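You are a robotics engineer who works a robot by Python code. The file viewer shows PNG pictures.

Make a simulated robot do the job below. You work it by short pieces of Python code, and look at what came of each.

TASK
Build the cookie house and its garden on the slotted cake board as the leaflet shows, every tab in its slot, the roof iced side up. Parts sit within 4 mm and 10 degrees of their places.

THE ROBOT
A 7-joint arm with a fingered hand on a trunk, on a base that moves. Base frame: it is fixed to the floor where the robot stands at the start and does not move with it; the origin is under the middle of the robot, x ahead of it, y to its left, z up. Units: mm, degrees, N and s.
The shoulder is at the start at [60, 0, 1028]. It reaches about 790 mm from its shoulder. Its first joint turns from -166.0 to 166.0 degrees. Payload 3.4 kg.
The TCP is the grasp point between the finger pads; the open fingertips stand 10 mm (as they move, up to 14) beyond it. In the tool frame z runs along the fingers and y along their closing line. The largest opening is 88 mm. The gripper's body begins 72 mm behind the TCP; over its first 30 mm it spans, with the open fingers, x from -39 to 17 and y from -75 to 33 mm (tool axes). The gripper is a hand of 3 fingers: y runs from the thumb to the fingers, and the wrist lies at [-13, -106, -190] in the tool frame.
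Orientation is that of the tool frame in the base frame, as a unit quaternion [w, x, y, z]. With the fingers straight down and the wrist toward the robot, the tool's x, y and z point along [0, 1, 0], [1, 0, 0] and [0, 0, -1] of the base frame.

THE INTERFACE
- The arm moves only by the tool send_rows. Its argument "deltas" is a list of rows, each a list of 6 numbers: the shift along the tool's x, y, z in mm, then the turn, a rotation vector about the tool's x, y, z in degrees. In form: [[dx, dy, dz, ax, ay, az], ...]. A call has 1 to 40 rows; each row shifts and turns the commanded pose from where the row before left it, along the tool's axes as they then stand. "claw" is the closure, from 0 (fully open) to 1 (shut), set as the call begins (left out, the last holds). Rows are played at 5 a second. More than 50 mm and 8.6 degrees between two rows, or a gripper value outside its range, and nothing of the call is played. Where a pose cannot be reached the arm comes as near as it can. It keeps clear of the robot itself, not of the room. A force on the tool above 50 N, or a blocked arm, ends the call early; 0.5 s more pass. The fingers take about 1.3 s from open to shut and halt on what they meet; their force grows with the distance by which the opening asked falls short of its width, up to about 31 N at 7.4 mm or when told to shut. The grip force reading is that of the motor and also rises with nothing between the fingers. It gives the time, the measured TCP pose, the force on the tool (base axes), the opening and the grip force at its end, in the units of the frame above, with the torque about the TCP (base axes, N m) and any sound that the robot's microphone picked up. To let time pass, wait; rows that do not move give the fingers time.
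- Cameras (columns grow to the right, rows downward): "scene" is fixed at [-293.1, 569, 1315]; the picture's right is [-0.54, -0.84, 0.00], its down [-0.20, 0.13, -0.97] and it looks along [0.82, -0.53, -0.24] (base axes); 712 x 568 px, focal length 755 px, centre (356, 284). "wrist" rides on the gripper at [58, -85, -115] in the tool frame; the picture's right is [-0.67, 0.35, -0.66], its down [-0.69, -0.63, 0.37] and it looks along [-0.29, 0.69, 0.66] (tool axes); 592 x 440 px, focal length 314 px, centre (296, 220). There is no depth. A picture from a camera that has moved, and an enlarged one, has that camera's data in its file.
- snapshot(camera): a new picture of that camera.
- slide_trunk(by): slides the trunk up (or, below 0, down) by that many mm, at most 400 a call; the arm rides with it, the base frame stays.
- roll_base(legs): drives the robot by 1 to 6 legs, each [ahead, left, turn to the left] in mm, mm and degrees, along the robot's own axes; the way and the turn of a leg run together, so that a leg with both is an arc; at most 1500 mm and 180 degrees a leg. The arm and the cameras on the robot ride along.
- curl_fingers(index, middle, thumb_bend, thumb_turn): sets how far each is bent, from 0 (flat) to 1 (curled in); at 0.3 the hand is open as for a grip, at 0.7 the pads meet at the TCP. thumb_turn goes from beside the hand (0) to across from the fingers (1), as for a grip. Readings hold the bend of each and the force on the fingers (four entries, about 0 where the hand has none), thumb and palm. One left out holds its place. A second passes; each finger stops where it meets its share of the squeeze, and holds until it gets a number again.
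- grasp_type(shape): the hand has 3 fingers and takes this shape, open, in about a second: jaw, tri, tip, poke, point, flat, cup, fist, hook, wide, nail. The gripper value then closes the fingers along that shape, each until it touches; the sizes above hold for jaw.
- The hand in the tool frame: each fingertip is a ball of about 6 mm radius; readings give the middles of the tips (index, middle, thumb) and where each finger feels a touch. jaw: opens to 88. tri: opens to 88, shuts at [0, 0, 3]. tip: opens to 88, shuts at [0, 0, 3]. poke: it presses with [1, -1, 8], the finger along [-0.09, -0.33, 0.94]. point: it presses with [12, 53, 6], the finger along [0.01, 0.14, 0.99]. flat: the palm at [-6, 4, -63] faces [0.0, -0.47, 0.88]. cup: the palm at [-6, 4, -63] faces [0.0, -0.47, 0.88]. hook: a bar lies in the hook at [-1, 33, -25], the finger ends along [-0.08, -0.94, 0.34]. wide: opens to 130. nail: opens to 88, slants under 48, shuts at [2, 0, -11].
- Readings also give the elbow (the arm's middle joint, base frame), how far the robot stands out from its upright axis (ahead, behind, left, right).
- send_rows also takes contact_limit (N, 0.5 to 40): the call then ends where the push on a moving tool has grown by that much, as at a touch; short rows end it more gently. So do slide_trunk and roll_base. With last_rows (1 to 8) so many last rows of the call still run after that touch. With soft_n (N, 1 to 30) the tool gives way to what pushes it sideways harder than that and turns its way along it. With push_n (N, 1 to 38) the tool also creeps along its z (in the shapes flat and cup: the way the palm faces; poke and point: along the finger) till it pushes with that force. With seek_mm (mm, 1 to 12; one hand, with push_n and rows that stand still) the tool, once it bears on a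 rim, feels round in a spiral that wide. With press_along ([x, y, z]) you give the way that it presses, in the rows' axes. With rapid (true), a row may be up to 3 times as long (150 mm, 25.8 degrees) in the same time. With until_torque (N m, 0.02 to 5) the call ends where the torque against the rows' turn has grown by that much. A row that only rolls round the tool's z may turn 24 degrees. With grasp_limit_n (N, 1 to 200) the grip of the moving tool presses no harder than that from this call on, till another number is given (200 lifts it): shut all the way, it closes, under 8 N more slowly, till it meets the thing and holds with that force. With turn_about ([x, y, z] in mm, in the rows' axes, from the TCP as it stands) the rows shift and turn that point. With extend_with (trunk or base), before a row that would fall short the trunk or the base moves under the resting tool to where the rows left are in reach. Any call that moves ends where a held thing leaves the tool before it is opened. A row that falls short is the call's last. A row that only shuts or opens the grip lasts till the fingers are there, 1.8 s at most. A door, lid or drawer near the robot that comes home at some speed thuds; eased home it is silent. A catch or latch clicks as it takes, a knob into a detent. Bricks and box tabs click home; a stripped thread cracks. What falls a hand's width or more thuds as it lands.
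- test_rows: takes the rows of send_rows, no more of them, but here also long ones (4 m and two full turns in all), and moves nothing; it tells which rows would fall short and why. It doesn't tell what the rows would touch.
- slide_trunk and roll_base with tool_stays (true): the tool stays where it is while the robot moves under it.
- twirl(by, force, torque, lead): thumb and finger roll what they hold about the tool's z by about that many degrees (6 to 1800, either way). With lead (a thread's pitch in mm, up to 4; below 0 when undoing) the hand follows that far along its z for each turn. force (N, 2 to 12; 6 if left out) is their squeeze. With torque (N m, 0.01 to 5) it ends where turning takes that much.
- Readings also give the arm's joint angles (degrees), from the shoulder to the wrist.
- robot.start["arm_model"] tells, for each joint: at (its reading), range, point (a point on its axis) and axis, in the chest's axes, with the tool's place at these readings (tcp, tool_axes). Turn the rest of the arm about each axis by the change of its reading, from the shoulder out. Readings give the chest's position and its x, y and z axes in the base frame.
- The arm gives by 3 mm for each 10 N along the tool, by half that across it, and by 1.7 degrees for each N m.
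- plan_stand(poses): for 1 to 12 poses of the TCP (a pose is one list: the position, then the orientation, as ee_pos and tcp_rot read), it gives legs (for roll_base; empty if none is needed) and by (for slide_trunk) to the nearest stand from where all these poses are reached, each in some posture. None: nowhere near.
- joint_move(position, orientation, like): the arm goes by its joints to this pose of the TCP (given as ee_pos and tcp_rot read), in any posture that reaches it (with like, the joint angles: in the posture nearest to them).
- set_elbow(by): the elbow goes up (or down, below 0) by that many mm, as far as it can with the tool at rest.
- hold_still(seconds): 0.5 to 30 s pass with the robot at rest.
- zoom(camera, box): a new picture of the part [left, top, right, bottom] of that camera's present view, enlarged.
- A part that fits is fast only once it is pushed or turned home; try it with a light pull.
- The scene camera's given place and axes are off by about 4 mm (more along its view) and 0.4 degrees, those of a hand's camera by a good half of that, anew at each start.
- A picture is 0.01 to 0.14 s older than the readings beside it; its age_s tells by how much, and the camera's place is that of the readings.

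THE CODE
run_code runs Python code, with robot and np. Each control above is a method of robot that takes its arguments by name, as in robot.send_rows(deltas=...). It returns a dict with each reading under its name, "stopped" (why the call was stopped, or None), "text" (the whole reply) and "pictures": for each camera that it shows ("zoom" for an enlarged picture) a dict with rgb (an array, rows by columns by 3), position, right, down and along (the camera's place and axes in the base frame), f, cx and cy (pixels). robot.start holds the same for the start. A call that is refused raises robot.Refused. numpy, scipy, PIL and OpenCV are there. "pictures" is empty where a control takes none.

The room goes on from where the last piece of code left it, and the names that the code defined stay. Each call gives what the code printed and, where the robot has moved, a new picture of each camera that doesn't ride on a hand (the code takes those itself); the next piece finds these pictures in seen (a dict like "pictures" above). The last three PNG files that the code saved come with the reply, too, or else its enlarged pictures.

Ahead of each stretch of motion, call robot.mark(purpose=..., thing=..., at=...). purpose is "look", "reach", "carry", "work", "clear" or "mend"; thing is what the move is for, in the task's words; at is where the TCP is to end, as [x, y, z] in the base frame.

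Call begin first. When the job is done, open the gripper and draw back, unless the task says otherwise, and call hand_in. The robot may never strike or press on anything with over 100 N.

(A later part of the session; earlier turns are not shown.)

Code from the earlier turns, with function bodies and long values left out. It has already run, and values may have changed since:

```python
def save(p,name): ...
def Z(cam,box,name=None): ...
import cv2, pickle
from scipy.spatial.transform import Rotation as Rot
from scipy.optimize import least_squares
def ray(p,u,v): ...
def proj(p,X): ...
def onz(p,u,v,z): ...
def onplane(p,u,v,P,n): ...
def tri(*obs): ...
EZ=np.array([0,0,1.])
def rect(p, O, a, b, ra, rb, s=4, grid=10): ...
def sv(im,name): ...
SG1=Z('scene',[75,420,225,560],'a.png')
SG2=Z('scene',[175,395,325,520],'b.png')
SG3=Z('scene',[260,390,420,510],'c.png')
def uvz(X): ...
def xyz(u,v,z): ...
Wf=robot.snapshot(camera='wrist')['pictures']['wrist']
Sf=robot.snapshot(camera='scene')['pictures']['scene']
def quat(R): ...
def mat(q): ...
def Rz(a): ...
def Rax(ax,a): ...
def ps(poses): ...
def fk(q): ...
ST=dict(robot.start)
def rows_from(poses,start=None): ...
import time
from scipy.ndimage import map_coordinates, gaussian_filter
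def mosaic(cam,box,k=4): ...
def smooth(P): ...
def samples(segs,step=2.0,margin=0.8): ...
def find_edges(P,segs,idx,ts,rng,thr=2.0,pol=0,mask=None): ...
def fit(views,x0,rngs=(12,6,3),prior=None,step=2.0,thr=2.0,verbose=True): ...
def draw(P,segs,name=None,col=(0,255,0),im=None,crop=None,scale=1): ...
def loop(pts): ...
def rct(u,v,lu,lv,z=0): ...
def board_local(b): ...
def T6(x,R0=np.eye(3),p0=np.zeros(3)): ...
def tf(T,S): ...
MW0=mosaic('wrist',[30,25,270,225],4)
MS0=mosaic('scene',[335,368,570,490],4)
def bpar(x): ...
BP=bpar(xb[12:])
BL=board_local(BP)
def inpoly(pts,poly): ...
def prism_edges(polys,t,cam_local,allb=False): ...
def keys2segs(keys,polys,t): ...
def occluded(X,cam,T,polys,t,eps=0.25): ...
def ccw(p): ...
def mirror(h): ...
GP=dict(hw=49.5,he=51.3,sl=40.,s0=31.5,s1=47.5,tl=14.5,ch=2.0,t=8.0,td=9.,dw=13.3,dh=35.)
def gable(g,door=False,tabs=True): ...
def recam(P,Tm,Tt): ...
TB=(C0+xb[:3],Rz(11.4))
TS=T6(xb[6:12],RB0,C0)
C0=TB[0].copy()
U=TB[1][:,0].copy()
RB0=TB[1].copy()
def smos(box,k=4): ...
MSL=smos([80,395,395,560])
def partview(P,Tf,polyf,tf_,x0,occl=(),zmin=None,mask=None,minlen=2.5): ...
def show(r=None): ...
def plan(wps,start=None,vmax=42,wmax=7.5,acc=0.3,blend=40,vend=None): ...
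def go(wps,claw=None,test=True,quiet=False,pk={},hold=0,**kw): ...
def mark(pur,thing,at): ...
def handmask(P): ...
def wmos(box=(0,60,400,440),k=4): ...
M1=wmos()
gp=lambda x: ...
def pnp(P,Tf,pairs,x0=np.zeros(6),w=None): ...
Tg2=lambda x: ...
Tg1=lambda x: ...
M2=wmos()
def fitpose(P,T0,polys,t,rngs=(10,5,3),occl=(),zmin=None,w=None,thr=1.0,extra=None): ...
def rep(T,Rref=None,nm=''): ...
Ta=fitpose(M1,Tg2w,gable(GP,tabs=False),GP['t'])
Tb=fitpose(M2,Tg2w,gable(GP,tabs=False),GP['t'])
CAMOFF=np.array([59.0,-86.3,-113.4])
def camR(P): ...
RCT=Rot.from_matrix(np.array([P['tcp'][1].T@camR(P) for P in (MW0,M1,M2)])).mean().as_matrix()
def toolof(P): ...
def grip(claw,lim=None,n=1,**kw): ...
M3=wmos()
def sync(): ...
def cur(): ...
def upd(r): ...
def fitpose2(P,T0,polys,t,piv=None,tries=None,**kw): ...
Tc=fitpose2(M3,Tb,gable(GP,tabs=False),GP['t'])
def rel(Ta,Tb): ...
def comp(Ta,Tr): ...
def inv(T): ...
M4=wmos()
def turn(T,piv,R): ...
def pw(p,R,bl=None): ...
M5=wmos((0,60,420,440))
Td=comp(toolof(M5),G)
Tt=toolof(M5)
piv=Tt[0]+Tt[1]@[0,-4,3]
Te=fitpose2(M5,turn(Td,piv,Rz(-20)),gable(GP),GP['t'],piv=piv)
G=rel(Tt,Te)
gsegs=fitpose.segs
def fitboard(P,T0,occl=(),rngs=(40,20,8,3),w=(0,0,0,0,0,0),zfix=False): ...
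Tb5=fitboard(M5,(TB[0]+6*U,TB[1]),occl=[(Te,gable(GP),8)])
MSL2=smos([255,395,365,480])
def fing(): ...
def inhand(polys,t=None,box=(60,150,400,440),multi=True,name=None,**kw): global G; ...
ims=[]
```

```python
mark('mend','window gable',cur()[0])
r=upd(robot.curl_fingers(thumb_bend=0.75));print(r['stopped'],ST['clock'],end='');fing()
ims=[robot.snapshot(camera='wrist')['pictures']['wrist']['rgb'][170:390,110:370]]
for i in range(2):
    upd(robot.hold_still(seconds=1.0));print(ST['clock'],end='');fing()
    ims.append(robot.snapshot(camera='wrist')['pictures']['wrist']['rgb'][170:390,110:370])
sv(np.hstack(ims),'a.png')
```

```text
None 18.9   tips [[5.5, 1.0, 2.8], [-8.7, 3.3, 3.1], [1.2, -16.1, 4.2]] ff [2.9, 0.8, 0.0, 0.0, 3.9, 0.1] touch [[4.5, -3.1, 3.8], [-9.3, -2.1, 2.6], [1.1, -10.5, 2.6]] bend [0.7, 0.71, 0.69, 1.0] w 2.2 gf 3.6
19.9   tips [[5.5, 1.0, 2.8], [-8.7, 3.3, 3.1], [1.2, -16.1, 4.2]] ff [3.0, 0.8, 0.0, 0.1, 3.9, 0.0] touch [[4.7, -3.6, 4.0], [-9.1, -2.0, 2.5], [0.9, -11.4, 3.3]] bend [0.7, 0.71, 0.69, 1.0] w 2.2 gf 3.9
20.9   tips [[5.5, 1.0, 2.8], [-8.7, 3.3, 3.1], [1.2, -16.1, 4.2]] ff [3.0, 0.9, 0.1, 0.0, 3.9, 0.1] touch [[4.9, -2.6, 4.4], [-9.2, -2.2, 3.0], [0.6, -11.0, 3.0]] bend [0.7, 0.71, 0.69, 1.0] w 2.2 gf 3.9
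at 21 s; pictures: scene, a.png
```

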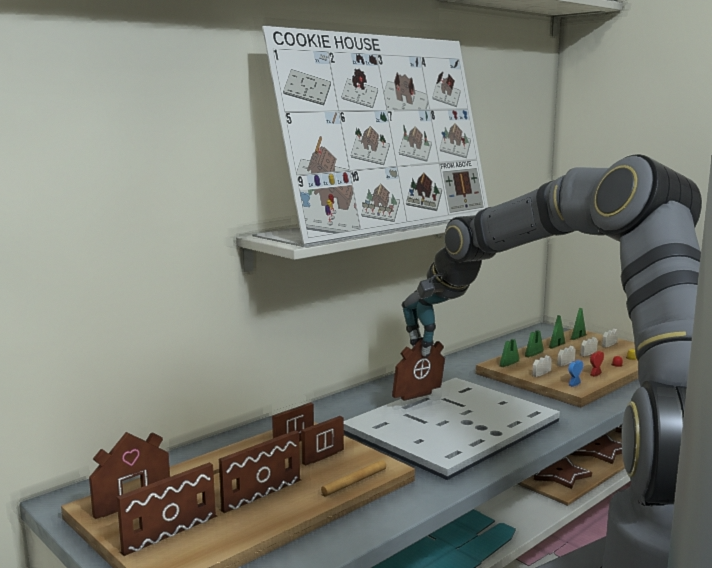

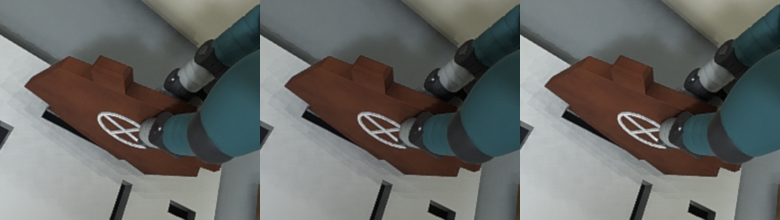

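```python
SC=80/(BP['ub']-BP['ud']);print(SC)
BP={k:float(v*SC) for k,v in BP.items()};BL=board_local(BP);print({k:round(v,2) for k,v in BP.items()})
GP=dict(hw=50.,he=51.6,sl=40.,s0=31.4,s1=47.4,tl=12.3,ch=2.5,t=7.95,td=9.,dw=13.5,dh=35.4)
def gable(g,door=False,tabs=True):
    c,s=np.cos(np.radians(g['sl'])),np.sin(np.radians(g['sl']));hp=g['he']+g['hw']*s/c
    sp=lambda a,n:(a*c+n*s,hp-a*s+n*c)
    up=[(g['hw'],0),(g['hw'],g['he']),sp(g['s1'],0),sp(g['s1'],g['tl']-g['ch']),sp(g['s0'],g['tl']-g['ch']),sp(g['s0'],0),(0,hp)]
    td=6.5
    if door: lo=[(g['dw'],g['dh']),(g['dw'],0),(18,0),(18,-td),(40,-td),(40,0)] if tabs else [(g['dw'],g['dh']),(g['dw'],0)]
    else: lo=[(30,-td),(30,0)] if tabs else []
    return [mirror(lo+up)]
Tb0=fitboard(MW0,(TB[0]+[4,1,-4.6],TB[1]),rngs=(10,5,2));rep(Tb0)
Tb5=fitboard(M5,(Tb5[0]-[0,0,2.3],Tb5[1]),occl=[(Te,gable(GP),8)],rngs=(10,5,2));rep(Tb5)
Ts=fitboard(MS0,(TS[0]+0.011*(TS[0]-MS0['position']),TS[1]),rngs=(10,5,2));rep(Ts)
CAL=[(MW0,Tb0),(M5,Tb5)]
def calib(CAL,posw=1/2.0):
    def res(x):
        out=[x[:3]/0.3,x[3:6]*posw];dR=Rot.from_rotvec(np.radians(x[:3])).as_matrix()
        Tb=(C0+x[6:9],Rz(x[9])@RB0)
        for P,T in CAL:
            Rt=camR(P)@RCT.T;Cm=(P['position'],camR(P));Tr=rel(Cm,T)
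            Ct=(P['position']+Rt@x[3:6],Rt@dR@RCT)
            Cb=comp(Tb,inv(Tr))
            out+=[(Cb[0]-Ct[0])/0.7,np.degrees(Rot.from_matrix(Cb[1]@Ct[1].T).as_rotvec())/0.08]
        return np.concatenate(out)
    s=least_squares(res,np.zeros(10));print('calib',s.x,'\n res',s.fun[6:].reshape(-1,6));return s.x
xc=calib(CAL)
```

```text
1.0109908348502308
{'a': 105.04, 'b': 138.1, 'w': 9.13, 'ub': 74.96, 'lb': 61.12, 'us': 35.0, 'vs': 46.01, 'ls': 45.02, 'ud': -5.04, 'vd': 29.0, 'ld': 23.22, 'ut': 54.96, 'vt': 102.02, 'lt': 29.24, 'uf': -22.02, 'vf': 102.02, 'lf': 15.23, 'ue': -82.98, 've1': 46.02, 've2': 99.03, 'le': 29.26, 'h1': -28.98, 'h2': -55.97, 'h3': -82.96, 'hr': 9.65}
  fit n,med|r|,inl: [(1044, 0.06, 1044)]
 uvz [  4.43   0.21 833.35] rot [0.06 0.27 0.03]
  fit n,med|r|,inl: [(270, 0.19, 222)]
 uvz [  5.42  -1.23 835.63] rot [ 0.11  0.25 -0.1 ]
  fit n,med|r|,inl: [(1030, 0.04, 1030)]
 uvz [ -4.01  -2.97 835.22] rot [-0.03  0.21 -0.46]
calib [-0.26 -0.03  0.11  0.04  0.01 -0.02  6.57 -0.21 -2.42 -0.14] 
 res [[-0.12 -0.17  0.38  0.35 -0.19 -0.82]
 [ 0.12  0.17 -0.38 -0.37 -0.03  0.73]]
at 21 s; pictures: none, as the robot has not moved
```

```python
C0=C0+xc[6:9];RB0=Rz(xc[9])@RB0;U=RB0[:,0].copy();V=RB0[:,1].copy();RD=np.array([V,U,-EZ]).T;TB=(C0.copy(),RB0.copy());TS=Ts;ZB=C0[2]
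DR=Rot.from_rotvec(np.radians(xc[:3])).as_matrix();DP=np.zeros(3)
def toolof(P):
    if 'tool' in P: return P['tool']
    R=camR(P)@RCT.T; return P['position']-R@CAMOFF,R
def corr(P):
    P['raw']={k:P[k] for k in('position','right','down','along')}
    p,R=toolof(P);P['tool']=(p,R);Rc=R@DR@RCT
    P['right'],P['down'],P['along']=Rc.T;P['position']=p+R@(CAMOFF+DP);return P
def wmos(box=(0,60,400,440),k=4):
    P=corr(mosaic('wrist',box,k));P['tips']=[list(t) for t in ST['fingertips']];P['mask']=handmask(P);P['q']=list(ST['joint angles']);return P
PLACED={}   # name -> (pose in board frame, polys, t)
def occl_list(Tb): return [(comp(Tb,T),pl,t) for T,pl,t in PLACED.values()]
def eul(R): return np.degrees(Rot.from_matrix(R).as_rotvec())
def measure(polys,target,t=None,box=(0,100,420,440),tries=None,name='a.png',zclip=True,brng=(14,6,3)):
    """fit held part and board; returns part pose in the board frame"""
    global G,LAST
    t=t or GP['t'];P=wmos(box);Tt=toolof(P);T0=comp(Tt,G);piv=Tt[0]+Tt[1]@[0,-4,3]
    T=fitpose2(P,T0,polys,t,piv=piv,tries=tries,occl=occl_list(TB),zmin=ZB+1.0 if zclip else None);sg=fitpose.segs
    G=rel(Tt,T)
    Tb=fitboard(P,TB,occl=[(T,polys,t)]+occl_list(TB),rngs=brng);Tr=rel(Tb,T)
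    print('  board off',RB0.T@(Tb[0]-C0),eul(RB0.T@Tb[1]),' G',G[0])
    print('  part-target',Tr[0]-target[0],'rot',eul(Tr[1]@target[1].T))
    if name: sv(cv2.resize(draw(P,fitboard.segs,im=draw(P,sg),col=(255,0,0)),None,fx=.7,fy=.7,interpolation=cv2.INTER_AREA),name)
    LAST=dict(P=P,Tb=Tb,T=T,Tr=Tr,Tt=Tt);return LAST
def tgt(target,dz=0,off=(0,0,0),bl=None):
    """tool pose (in cur() terms) that puts the part at target (board frame), by the last measure"""
    Tp=comp(LAST['Tb'],(target[0]+np.array(off)+[0,0,dz],target[1]));Tt=comp(Tp,inv(G))
    T=comp(LAST['P']['tcp'],rel(LAST['Tt'],Tt))
    return (T[0],T[1]) if bl is None else (T[0],T[1],bl)
I3=np.eye(3)
TG2=(np.array([75.,0,0]),I3)
G=(np.array([1.5,-6,76.5]),Rz(-5)@np.array([[0,1,0],[1,0,0],[0,0,-1.]]))
m=measure(gable(GP),TG2,tries=[(0,a,b) for a in(0,3,-3) for b in (0,4,-4)])
```

```text
best inl 76 of 102 sd [0.11 0.06 0.26 0.07 0.05 0.06]
  fit n,med|r|,inl: [(280, 0.28, 231)]
  board off [-0.11 -0.01  0.25] [ 0.03  0.01 -0.05]  G [ 4.8  -2.81 74.45]
  part-target [-8.82  2.19 24.11] rot [ 1.64 -3.58 -8.45]
at 21 s; pictures: a.png
```

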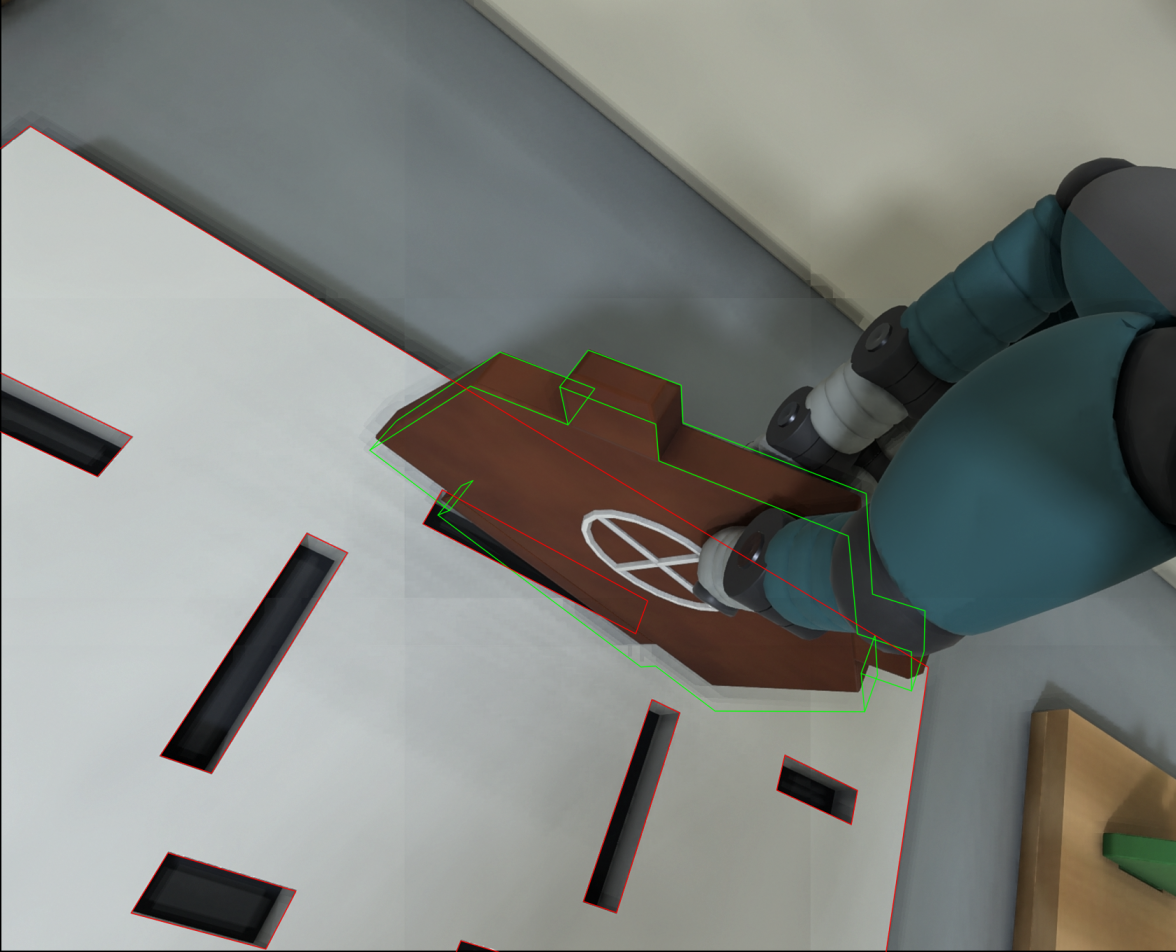

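```python
import io,contextlib
def edgescore(P,S,vis):
    idx,ts=samples(S,1.0);X=S[idx,0]+(S[idx,1]-S[idx,0])*ts[:,None];ok=vis(X,P)
    e,n,ok2=find_edges(P,S,idx,ts,2,0.7,0,P.get('mask'));r=abs(((proj(P,X)-e)*n).sum(1))
    im=smooth(P);a=e+n*1.5;b=e-n*1.5
    g=np.linalg.norm(np.stack([map_coordinates(im[...,c],[a[:,1]-.5,a[:,0]-.5],order=1,mode='nearest')-map_coordinates(im[...,c],[b[:,1]-.5,b[:,0]-.5],order=1,mode='nearest') for c in range(3)],-1),axis=1)
    return float((np.minimum(g,25)/25*np.exp(-(r/1.2)**2))[ok&ok2].sum())
def fitpose2(P,T0,polys,t,piv=None,tries=None,ranges=((36,20,10,4),(14,7,4)),**kw):
    best=None;piv=T0[0] if piv is None else piv
    for d in tries or [(0,0,0),(0,0,5),(0,0,-5),(0,3,0),(0,-3,0)]:
      for rg in ranges:
        Rd=T0[1]@Rot.from_rotvec(np.radians(d)).as_matrix()@T0[1].T
        with contextlib.redirect_stdout(io.StringIO()):
          try:
            T=fitpose(P,(piv+Rd@(T0[0]-piv),Rd@T0[1]),polys,t,rngs=rg,**dict(kw,w=kw.get('w') or [.2,.2,.2,.2,.2,.1]))
            T=fitpose(P,T,polys,t,rngs=(6,3,2),**dict(kw,w=kw.get('w') or [.05]*6))
          except ValueError: continue
        v=partview(P,lambda x:T,lambda x:polys,lambda x:t,0,occl=kw.get('occl',()),zmin=kw.get('zmin'))
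        sc=edgescore(P,v['segs'](0),v['vis'])
        if best is None or sc>best[0]: best=(sc,T,v['segs'](0),fit.sd)
    print('  score %.0f'%best[0],'sd',best[3]);fitpose.segs=best[2];return best[1]
t0=time.time();m=measure(gable(GP),TG2);print(time.time()-t0)
```

```text
score 181 sd [0.04 0.03 0.07 0.04 0.03 0.03]
  fit n,med|r|,inl: [(286, 0.24, 239)]
  board off [-0.12 -0.01  0.23] [ 0.03 -0.   -0.05]  G [ 6.13  1.57 76.76]
  part-target [-4.27  2.62 21.75] rot [ 3.13 -5.12 -6.46]
25.298818588256836
at 21 s; pictures: a.png
```

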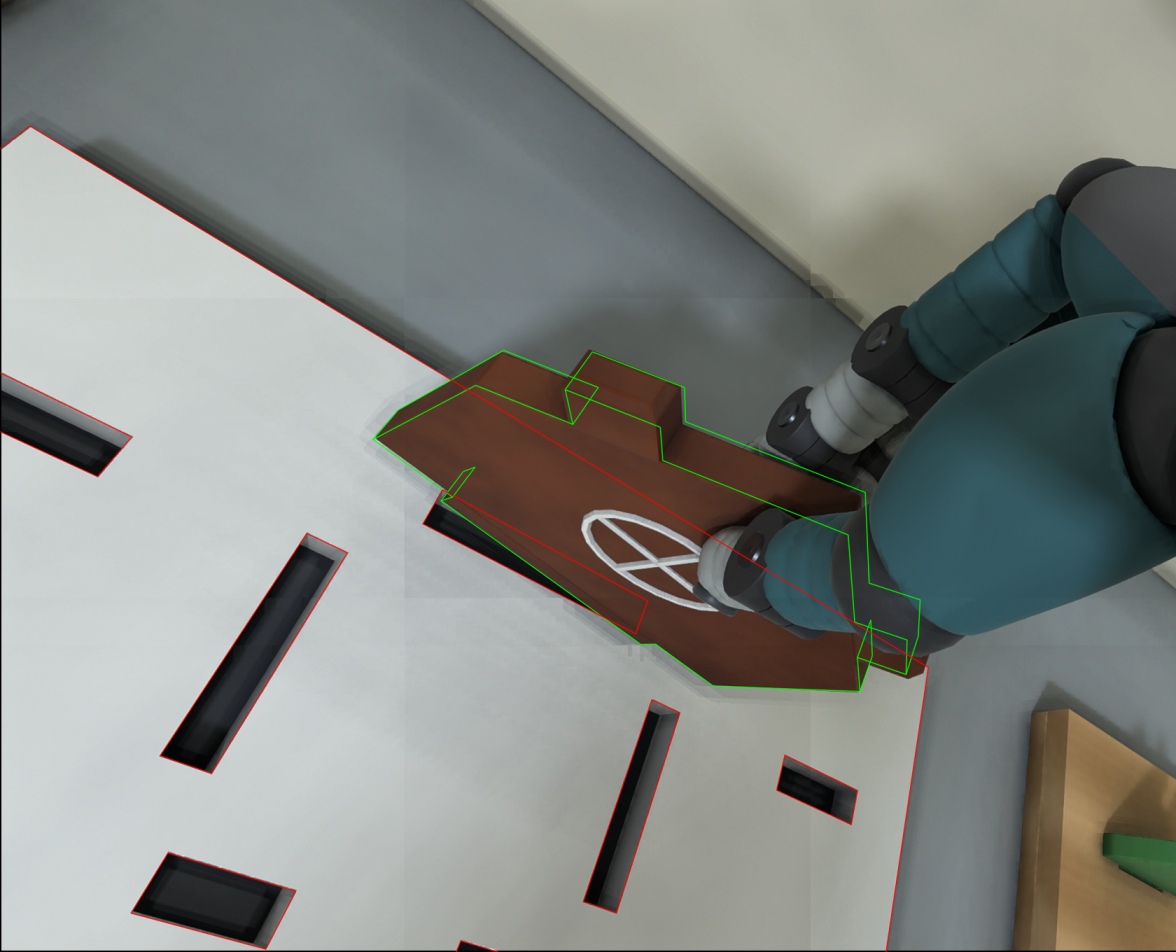

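```python
for P in (M1,M2,M3,M4,M5): 
    if 'tool' not in P: corr(P)
def sc_(P,T): # old pose -> start for new scale
    return (P['position']+(T[0]-P['position'])*SC,T[1])
ZR=ZB
Ps=[M1,M2,M3,M4,M5,LAST['P']]
T4=comp(toolof(M4),(np.array([1.85,-2.66,76.06]),np.array([[0.19,0.98,-0.02],[0.98,-0.19,-0.01],[-0.01,-0.02,-1.]])));T4=(T4[0],Rot.from_matrix(T4[1]).as_matrix())
Ts0=[sc_(M1,Ta),sc_(M2,Tb),sc_(M3,Tc),sc_(M4,T4),sc_(M5,Te),LAST['T']]
Ts0=[fitpose(P,T,gable(GP,tabs=i>2),GP['t'],rngs=(12,6,3)) for i,(P,T) in enumerate(zip(Ps,Ts0))]
GN=['he','sl','s0','s1','tl','t'];gp=lambda x:dict(GP,**dict(zip(GN,x)))
x0=np.r_[[GP[k] for k in GN],np.zeros(36)]
vs=[partview(P,(lambda x,i=i,T=T:T6(x[6+6*i:12+6*i],T[1],T[0])),(lambda x,i=i:gable(gp(x),tabs=i>2)),lambda x:x[5],x0,mask=P['mask']) for i,(P,T) in enumerate(zip(Ps,Ts0))]
xg=fit(vs,x0,(7,4,2),thr=1.0,step=1.5,prior=lambda x:(x-x0)*0.1);print(dict(zip(GN,xg[:6].round(2))))
GP=gp(xg[:6])
def smos(box,k=4): return recam(mosaic('scene',box,k),TS,TB)
def sbox(X,m=14):
    uv=proj(recam(Sf,TS,TB),np.array(X).reshape(-1,3));return [uv[:,0].min()-m,uv[:,1].min()-m,uv[:,0].max()+m,uv[:,1].max()+m]
def scenemask(P):
    Q=dict(P);Q['tcp']=cur();return handmask(Q)
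def measure(polys,target,t=None,box=(0,100,420,440),tries=None,name='a.png',zclip=True,brng=(14,6,3),scene=True,ranges=((30,16,8,4),(12,6,3)),w=None):
    global G,LAST
    t=t or GP['t'];P=wmos(box);Tt=toolof(P);T0=comp(Tt,G);piv=Tt[0]+Tt[1]@[0,-4,3];zm=ZB+1.0 if zclip else None
    T=fitpose2(P,T0,polys,t,piv=piv,tries=tries or [(0,0,0)],occl=occl_list(TB),zmin=zm,ranges=ranges,w=w);sg=fitpose.segs
    Tb=fitboard(P,TB,occl=[(T,polys,t)]+occl_list(TB),rngs=brng);Tr=rel(Tb,T);bs=fitboard.segs
    print('  wrist only: part-target',Tr[0]-target[0],'rot',eul(Tr[1]@target[1].T))
    ims=[]
    if scene:
        Pb=recam(P,Tb,TB);T1=comp(TB,Tr);S=smos(sbox(tf(T1,keys2segs(prism_edges(polys,t,np.array([-300.,1,100])),polys,t))));S['mask']=scenemask(S)
        Tf=lambda x:T6(x,T1[1],T1[0])
        vs=[partview(Q,Tf,lambda x:polys,lambda x:t,np.zeros(6),occl=occl_list(TB),zmin=zm,mask=Q['mask']) for Q in (Pb,S)]
        x=fit(vs,np.zeros(6),(6,3,2),thr=1.0,step=1.5,prior=lambda x:x*np.array(w or [.05]*6));Tr=rel(TB,Tf(x));T=comp(Tb,Tr)
        sg=tf(Tb,tf(inv(TB),vs[0]['segs'](x)));ims=[draw(S,vs[1]['segs'](x))]
    G=rel(Tt,T)
    print('  board off',RB0.T@(Tb[0]-C0),eul(RB0.T@Tb[1]),' G',G[0])
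    print('  part-target',Tr[0]-target[0],'rot',eul(Tr[1]@target[1].T))
    if name:
        im=draw(P,bs,im=draw(P,sg),col=(255,0,0));uv=proj(P,sg.reshape(-1,3));l,tp=np.maximum(uv.min(0)-130,0).astype(int);r,b=(uv.max(0)+130).astype(int);im=im[tp:b,l:r]
        for s in ims:
            f=min(im.shape[0]/s.shape[0],2);s=cv2.resize(s,None,fx=f,fy=f)[:im.shape[0]];im=np.hstack([im,np.pad(s,((0,im.shape[0]-s.shape[0]),(0,0),(0,0)))])
        f=min(1,1300/im.shape[1]);sv(cv2.resize(im,None,fx=f,fy=f,interpolation=cv2.INTER_AREA),name)
    LAST=dict(P=P,Tb=Tb,T=T,Tr=Tr,Tt=Tt);return LAST
m=measure(gable(GP),TG2)
```

```text
fit n,med|r|,inl: [(171, 0.23, 139)]
  fit n,med|r|,inl: [(117, 0.29, 97)]
  fit n,med|r|,inl: [(68, 0.18, 61)]
  fit n,med|r|,inl: [(138, 0.27, 119)]
  fit n,med|r|,inl: [(164, 0.33, 148)]
  fit n,med|r|,inl: [(177, 0.43, 128)]
  fit n,med|r|,inl: [(162, 0.18, 147), (153, 0.25, 137), (109, 0.16, 106), (181, 0.15, 163), (185, 0.2, 157), (215, 0.23, 179)]
{'he': np.float64(51.99), 'sl': np.float64(39.83), 's0': np.float64(31.14), 's1': np.float64(47.3), 'tl': np.float64(13.41), 't': np.float64(7.96)}
  score 222 sd [0.04 0.03 0.07 0.02 0.02 0.02]
  fit n,med|r|,inl: [(281, 0.24, 234)]
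  wrist only: part-target [-3.74  2.45 20.32] rot [ 2.99 -5.57 -6.68]
  fit n,med|r|,inl: [(191, 0.18, 170), (172, 0.66, 136)]
  board off [-0.11 -0.    0.24] [ 0.03  0.01 -0.05]  G [ 6.1   2.15 78.28]
  part-target [-3.73  2.45 20.23] rot [ 3.   -5.53 -6.67]
at 21 s; pictures: a.png
```

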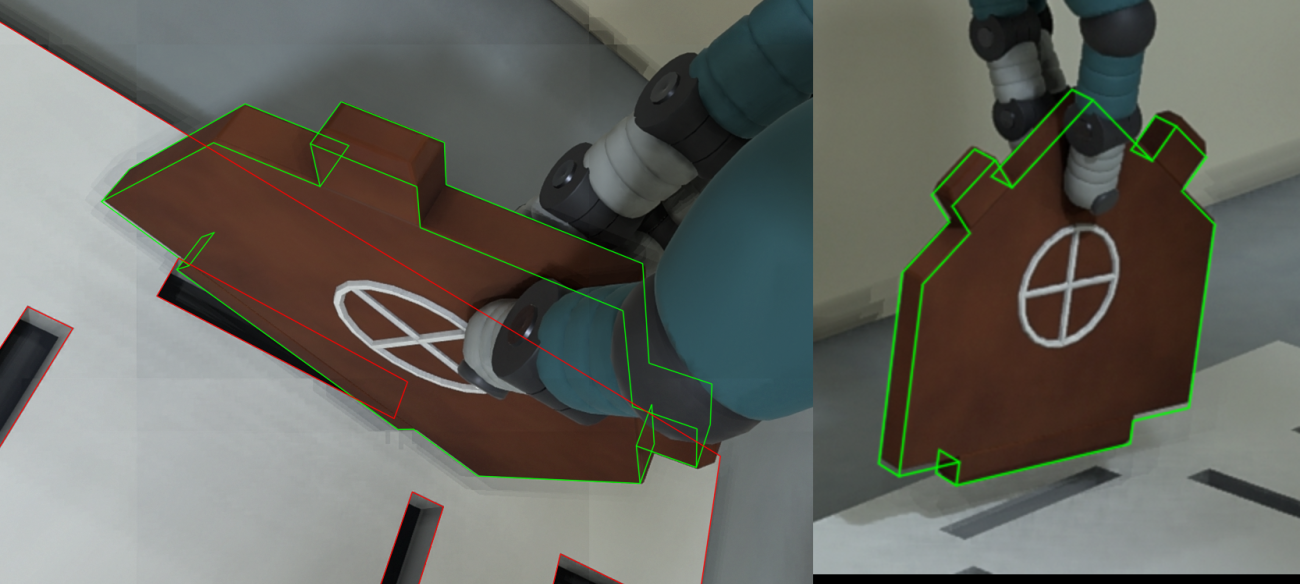

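```python
GP.update(he=52.,sl=40.,s0=31.25,s1=47.25,t=8.0,tl=13.4)
mark('carry','window gable',tgt(TG2)[0])
go([tgt(TG2,12)],pk=dict(vmax=12,wmax=3));fing()
m=measure(gable(GP),TG2)
```

```text
t 22.3 stop: None | uvz [ 82.19   2.53 928.12] F(uvz) [ 0.08  0.39 -0.5 ] Tq [0.03 0.   0.02] w 2.2 gf 3.4 q [ 38.  46.  38.  69. -27.  41. -10.] {}
   rows 5 err [1.29 1.48 2.02] [ 0.07 -0.25 -0.11]
   tips [[5.5, 1.0, 2.8], [-8.7, 3.3, 3.1], [1.2, -15.5, 4.4]] ff [3.2, 0.9, 0.1, 0.1, 3.9, 0.1] touch [[4.5, -2.9, 3.8], [-9.0, -2.0, 2.8], [1.2, -11.0, 2.8]] bend [0.7, 0.71, 0.69, 1.0] w 2.2 gf 3.4
  score 229 sd [0.03 0.03 0.07 0.03 0.02 0.02]
  fit n,med|r|,inl: [(294, 0.23, 238)]
  wrist only: part-target [ 1.69  1.48 14.54] rot [ 0.19 -0.34  0.14]
  fit n,med|r|,inl: [(211, 0.31, 188), (183, 0.59, 127)]
  board off [ 0.82  1.01 -0.17] [ 0.05 -0.12 -0.11]  G [ 6.54  2.03 77.51]
  part-target [ 1.65  1.53 14.65] rot [ 0.21 -0.34  0.17]
at 22 s; pictures: scene, a.png
```

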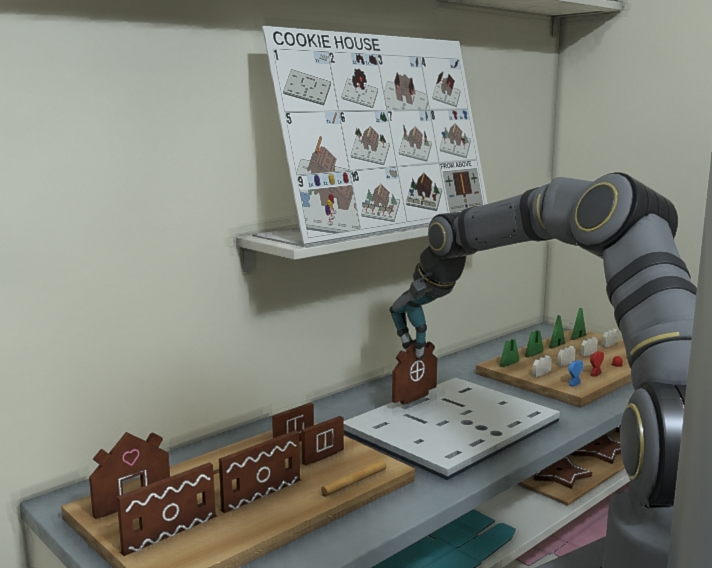

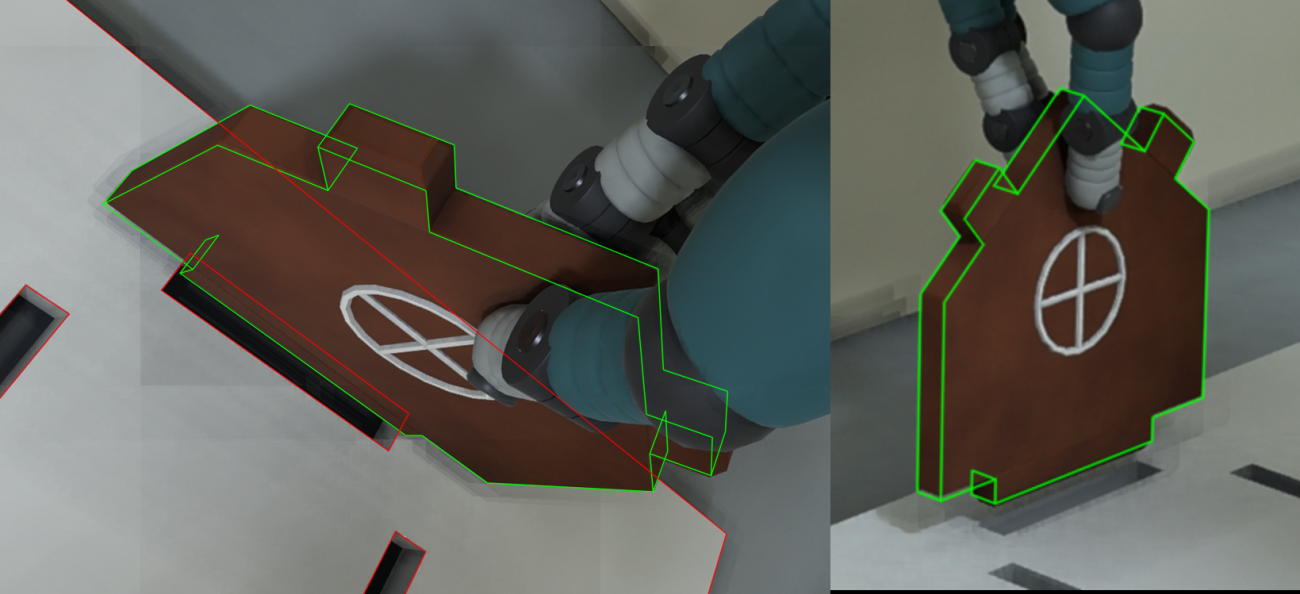

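```python
go([tgt(TG2,11.5,bl=1),tgt(TG2,5.5)],pk=dict(vmax=3,wmax=2),contact_limit=2.0);fing()
m=measure(gable(GP),TG2)
```

```text
t 23.7 stop: None | uvz [ 79.43   1.33 918.25] F(uvz) [ 0.   -0.51 -0.9 ] Tq [-0.04  0.01 -0.04] w 2.2 gf 3.7 q [ 38.  47.  37.  70. -28.  40. -10.] {}
   rows 5 err [-1.59  0.05 -0.68] [-0.2   0.04  0.32]
   tips [[5.5, 1.0, 2.8], [-8.7, 3.3, 3.1], [0.7, -15.9, 4.5]] ff [3.1, 0.9, 0.0, 0.0, 3.9, 0.0] touch [[5.6, -3.0, 4.1], [-9.4, -3.0, 3.8], [1.0, -11.1, 3.1]] bend [0.7, 0.71, 0.69, 1.0] w 2.2 gf 3.7
  score 164 sd [0.06 0.03 0.11 0.03 0.04 0.04]
  fit n,med|r|,inl: [(270, 0.29, 246)]
  wrist only: part-target [-0.64 -0.61  5.02] rot [-0.12 -0.74  0.27]
  fit n,med|r|,inl: [(145, 0.36, 116), (161, 0.57, 115)]
  board off [0.98 1.7  0.77] [-0.03  0.15 -0.  ]  G [ 6.43  2.8  77.18]
  part-target [-0.48 -0.72  5.31] rot [-0.27 -0.96  0.23]
at 24 s; pictures: scene, a.png
```

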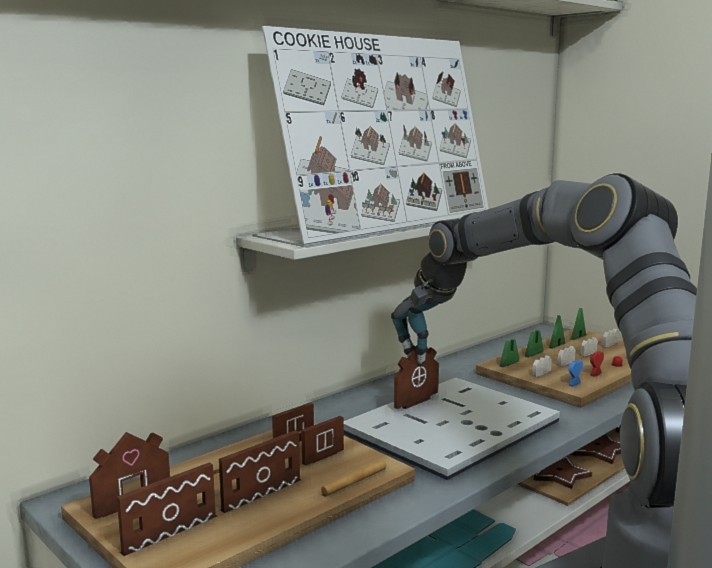

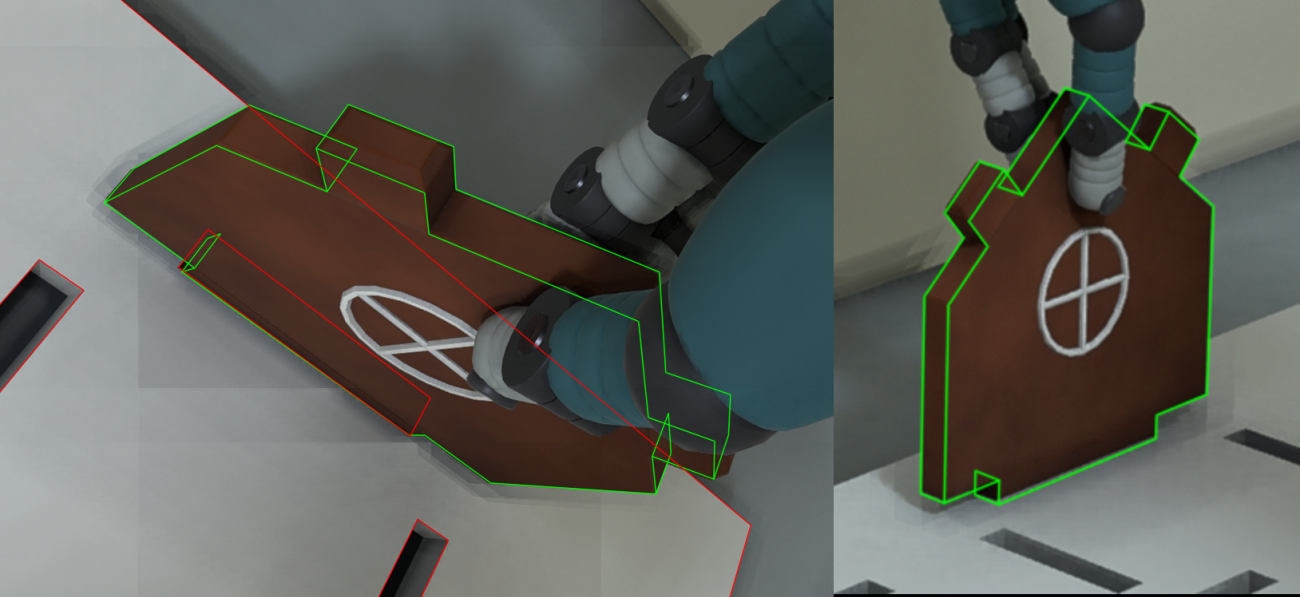

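```python
go([tgt(TG2,-2.0)],pk=dict(vmax=2.5,wmax=2),contact_limit=3.0);fing()
m=measure(gable(GP),TG2)
```

```text
t 25.1 stop: None | uvz [ 82.32   1.57 911.66] F(uvz) [-0.57  0.22  1.8 ] Tq [0.03 0.01 0.02] w 2.0 gf 3.9 q [ 36.  48.  36.  68. -28.  41.  -9.] {}
   rows 5 err [ 1.15 -0.09  0.82] [ 0.12  0.1  -0.25]
   tips [[5.5, 1.0, 2.8], [-8.7, 3.3, 3.1], [0.7, -15.9, 4.5]] ff [3.2, 0.9, 0.1, 0.1, 4.1, 0.1] touch [[4.7, -2.6, 3.5], [-9.2, -2.1, 2.8], [1.1, -11.0, 2.9]] bend [0.7, 0.71, 0.69, 1.0] w 2.0 gf 3.9
  score 161 sd [0.07 0.04 0.09 0.03 0.07 0.03]
  fit n,med|r|,inl: [(263, 0.34, 223)]
  wrist only: part-target [-0.15 -0.33 -0.71] rot [-0.07  0.59 -0.27]
  fit n,med|r|,inl: [(157, 0.25, 140), (133, 0.71, 91)]
  board off [0.85 1.   0.39] [-0.06  0.22 -0.02]  G [ 6.1   2.18 77.12]
  part-target [-0.15 -0.31 -0.61] rot [-0.08  0.55 -0.26]
at 25 s; pictures: scene, a.png
```

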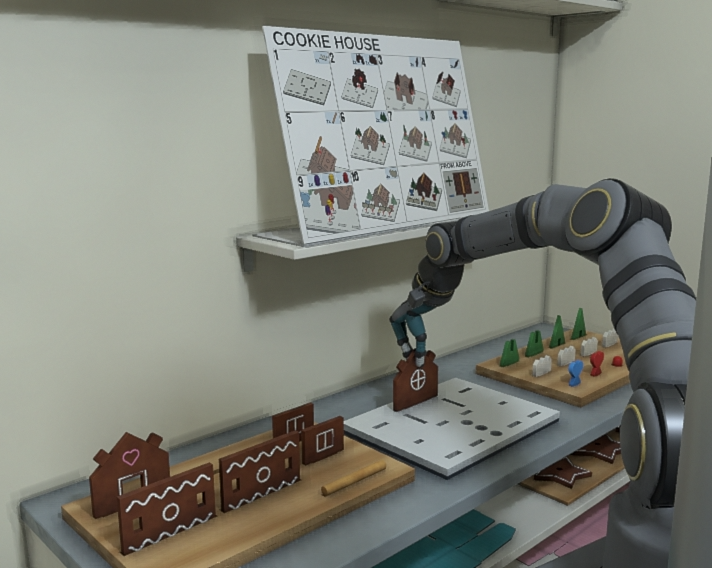

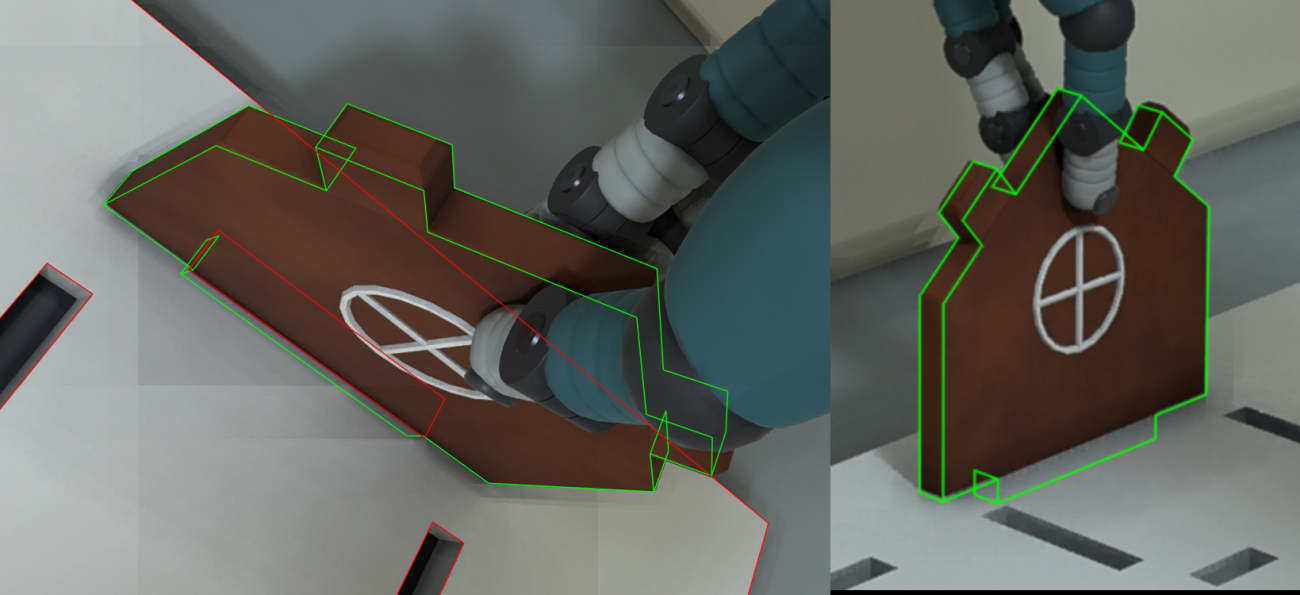

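```python
PLACED['g2']=(TG2,gable(GP),8.)
Wfc=corr(dict(Wf));Sfc=recam(Sf,TS,TB)
X,e=tri((Wfc,403,99),(Sfc,507,219.5)); print('shelf corner',uvz(X),e)
print('shelf left',uvz(onz(Sfc,295,259.5,X[2])),uvz(onz(Sfc,237,246,X[2])))
RK=Rz(-0.6)@RB0
SL=smos([80,395,395,560])
RP=dict(L=116.,H=76.,t=8.,hl=10.7,hh=17.7,hs=80.)
def roofp(r=None):
    r=r or RP;rc=lambda y,z,a,b:ccw([(y-a/2,z-b/2),(y+a/2,z-b/2),(y+a/2,z+b/2),(y-a/2,z+b/2)])
    return [rc(0,r.get('dz',0),r['L'],r['H'])]+[rc(s*r['hs']/2,0,r['hl'],r['hh'])[::-1] for s in(1,-1)]
WP=dict(hw=35.,h=50.,tw=22.)
def wallp(w=None,tabs=True):
    w=w or WP;return [mirror(([(w['tw'],-6.5),(w['tw'],0)] if tabs else [])+[(w['hw'],0),(w['hw'],w['h'])])]
def B2(P,a,z=None): return uvz(onz(recam(P,TS,TB),*a,ZB if z is None else z))
for nm,p,a in [('g1 bl',SG1,(133,402)),('r1 bl',SG1,(249,552)),('r1 br',SG1,(623,391)),('r2 bl',SG2,(239,536)),('r2 br',SG2,(584,387)),('w bl',SG3,(202,352)),('w br',SG3,(372,283)),('rod l',SG3,(290,491)),('rod r',SG3,(562,368))]:
    print(nm,B2(p,a))
print('w1 top',B2(SG3,(67,140),ZB+50),B2(SG3,(239,81),ZB+50))
sv(SL['rgb'],'a.png')
```

```text
shelf corner [  86.16 -245.36 1110.21] [1.83, 1.83]
shelf left [  73.57  246.16 1110.21] [ 206.2   245.34 1110.21]
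g1 bl [104.4  531.77 835.54]
r1 bl [ 11.91 542.86 835.54]
r1 br [ 10.56 426.12 835.54]
r2 bl [ 10.02 414.58 835.54]
r2 br [  8.86 298.21 835.54]
w bl [ 35.71 266.85 835.54]
w br [ 33.99 198.21 835.54]
rod l [-44.84 302.47 835.54]
rod r [-47.27 195.85 835.54]
w1 top [ 97.81 268.4  885.54] [ 96.21 199.12 885.54]
at 25 s; pictures: a.png
```

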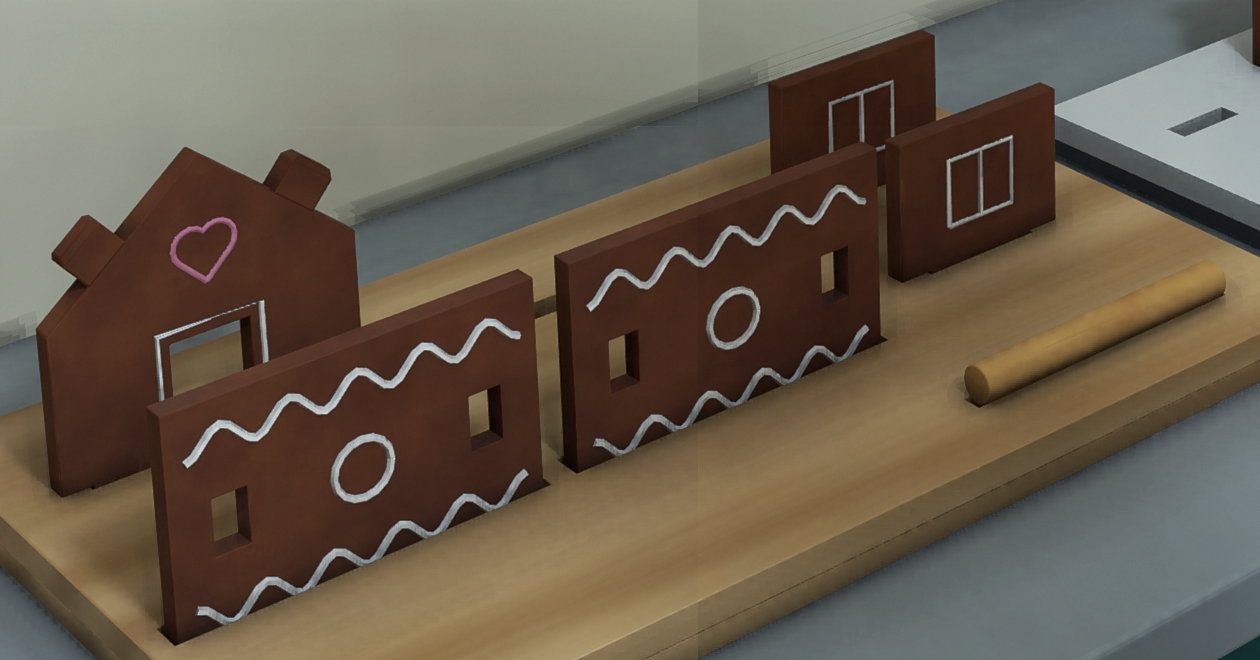

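```python
Tg2r=fitpose(M1,Ts0[0],gable(GP,tabs=False),8,rngs=(6,3,2));rep(Tg2r)
Tg1=fitpose2(M1,(xyz(107,483,ZB),RK),gable(GP,True,False),8,w=[.1,.1,.5,3,3,1],tries=[(0,0,0)]);rep(Tg1);s1=fitpose.segs
Tw1=fitpose2(M1,(xyz(101,234,ZB),RK),wallp(tabs=False),8,w=[.1,.1,.5,3,3,1],tries=[(0,0,0)]);rep(Tw1);s2=fitpose.segs
draw(M1,np.r_[s1,s2],'a.png',scale=0.7)
Tg1s=fitpose2(SL,(xyz(108,482,ZB),RK),gable(GP,True,False),8,w=[.1,.1,.1,3,3,1],tries=[(0,0,0)],ranges=((8,4),),occl=[((xyz(15,484,ZB+29),RK),roofp(),8)]);rep(Tg1s)
draw(SL,fitpose.segs,'b.png');
```

```text
fit n,med|r|,inl: [(162, 0.17, 147)]
 uvz [103.36 360.96 834.89] rot [ 1.1   0.73 -0.41]
  score 127 sd [0.04 0.04 0.09 0.04 0.05 0.05]
 uvz [107.38 482.7  834.36] rot [-0.4   0.66 -2.2 ]
  score 190 sd [0.27 0.34 0.37 0.13 0.12 0.07]
 uvz [103.77 232.36 832.68] rot [ 0.18 -0.03 -0.67]
  score 274 sd [0.56 0.15 0.28 0.04 0.11 0.1 ]
 uvz [110.54 479.98 833.09] rot [-0.15 -0.5  -0.73]
at 25 s; pictures: a.png, b.png
```

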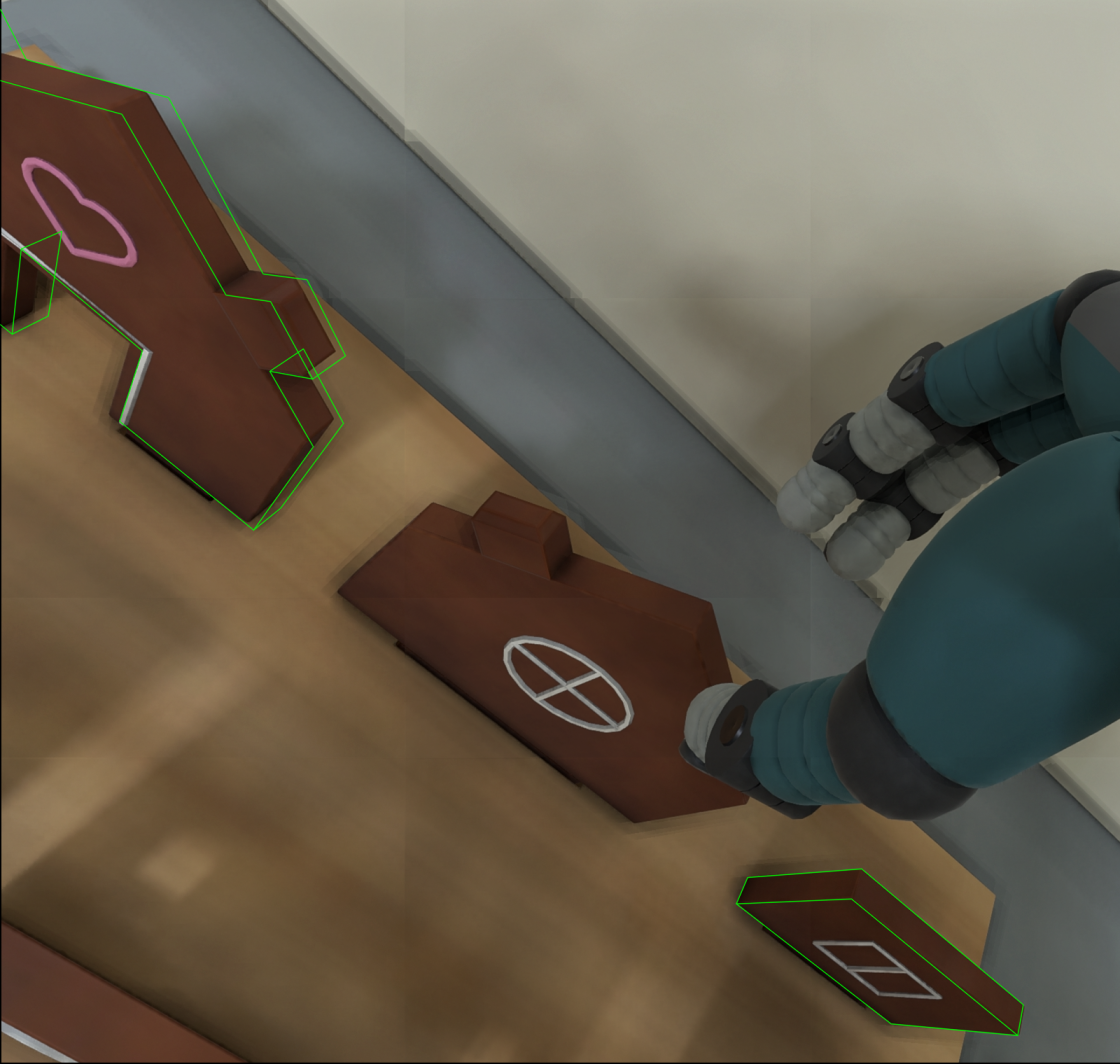

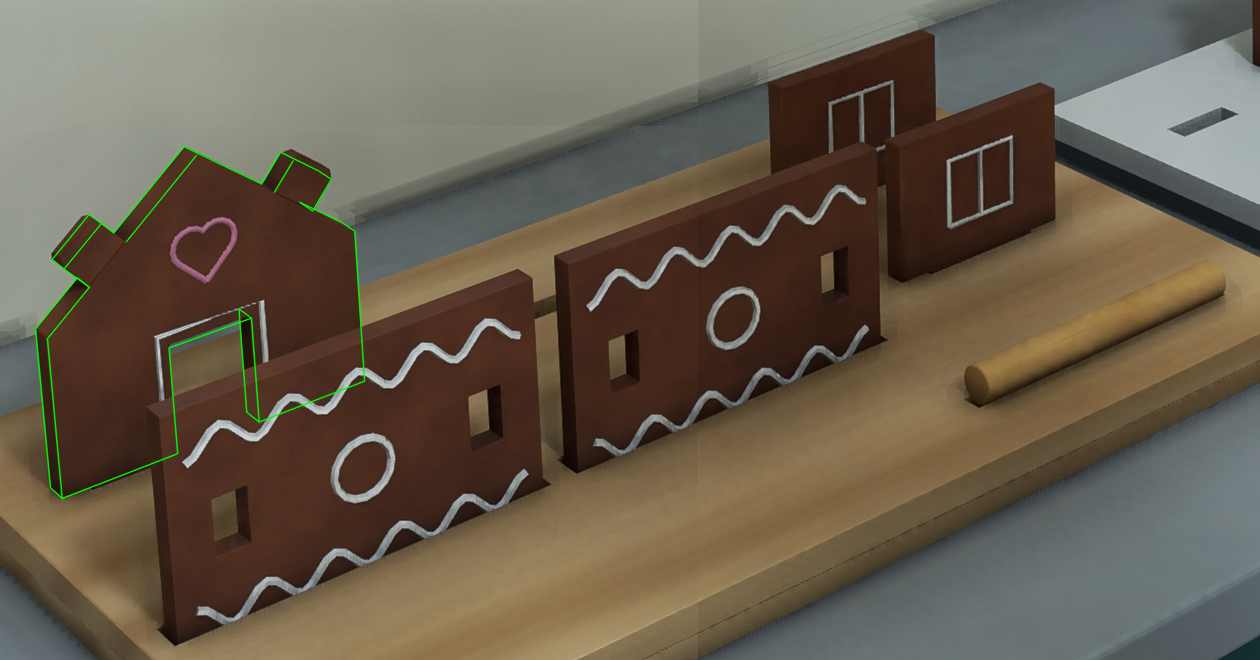

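```python
RL=Rz(-0.6)@RD
p,R=cur()
mark('clear','window gable',p+[0,0,40])
grip(0.58)
mark('reach','door gable',xyz(107,486,912))
go([(xyz(77,1.5,952),RD,25),(xyz(60,130,955),RL,60),(xyz(70,330,960),RL,60),(xyz(107,486,962),RL,25),(xyz(107,486,912),RL)])
P=wmos();Tg1=fitpose2(P,(xyz(107,485,ZB),RK),gable(GP,True,False),8,w=[.1,.1,.1,1,1,1],tries=[(0,0,0)]);rep(Tg1);print(rel(toolof(P),Tg1)[0])
draw(P,fitpose.segs,'a.png',crop=(300,400,1500,1400));
```

```text
t 26.7 stop: None | uvz [ 82.08   1.33 910.84] F(uvz) [ 0.51 -0.51  0.7 ] Tq [ 0.01 -0.   -0.01] w 37.1 gf 0.2 q [ 36.  48.  36.  68. -28.  41.  -9.] {}
   tips [[4.1, 24.0, 3.1], [-9.9, 24.9, 2.4], [0.3, -25.7, 3.4]] ff [0.0, 0.0, 0.1, 0.1, 0.0, 0.0] {}
t 31.9 stop: None | uvz [105.2  487.02 914.09] F(uvz) [-0.29 -0.96  0.2 ] Tq [-0.01  0.    0.03] w 37.1 gf 0.0 q [-25.  48.  24.  66. -51.  44.  56.] {}
   rows 20 err [-1.8   1.02  2.09] [-0.2   0.11  0.15]
  score 159 sd [0.04 0.02 0.09 0.03 0.03 0.04]
 uvz [105.7  484.43 835.03] rot [ 0.2   0.84 -0.65]
[-2.21  0.81 78.97]
at 32 s; pictures: scene, a.png
```

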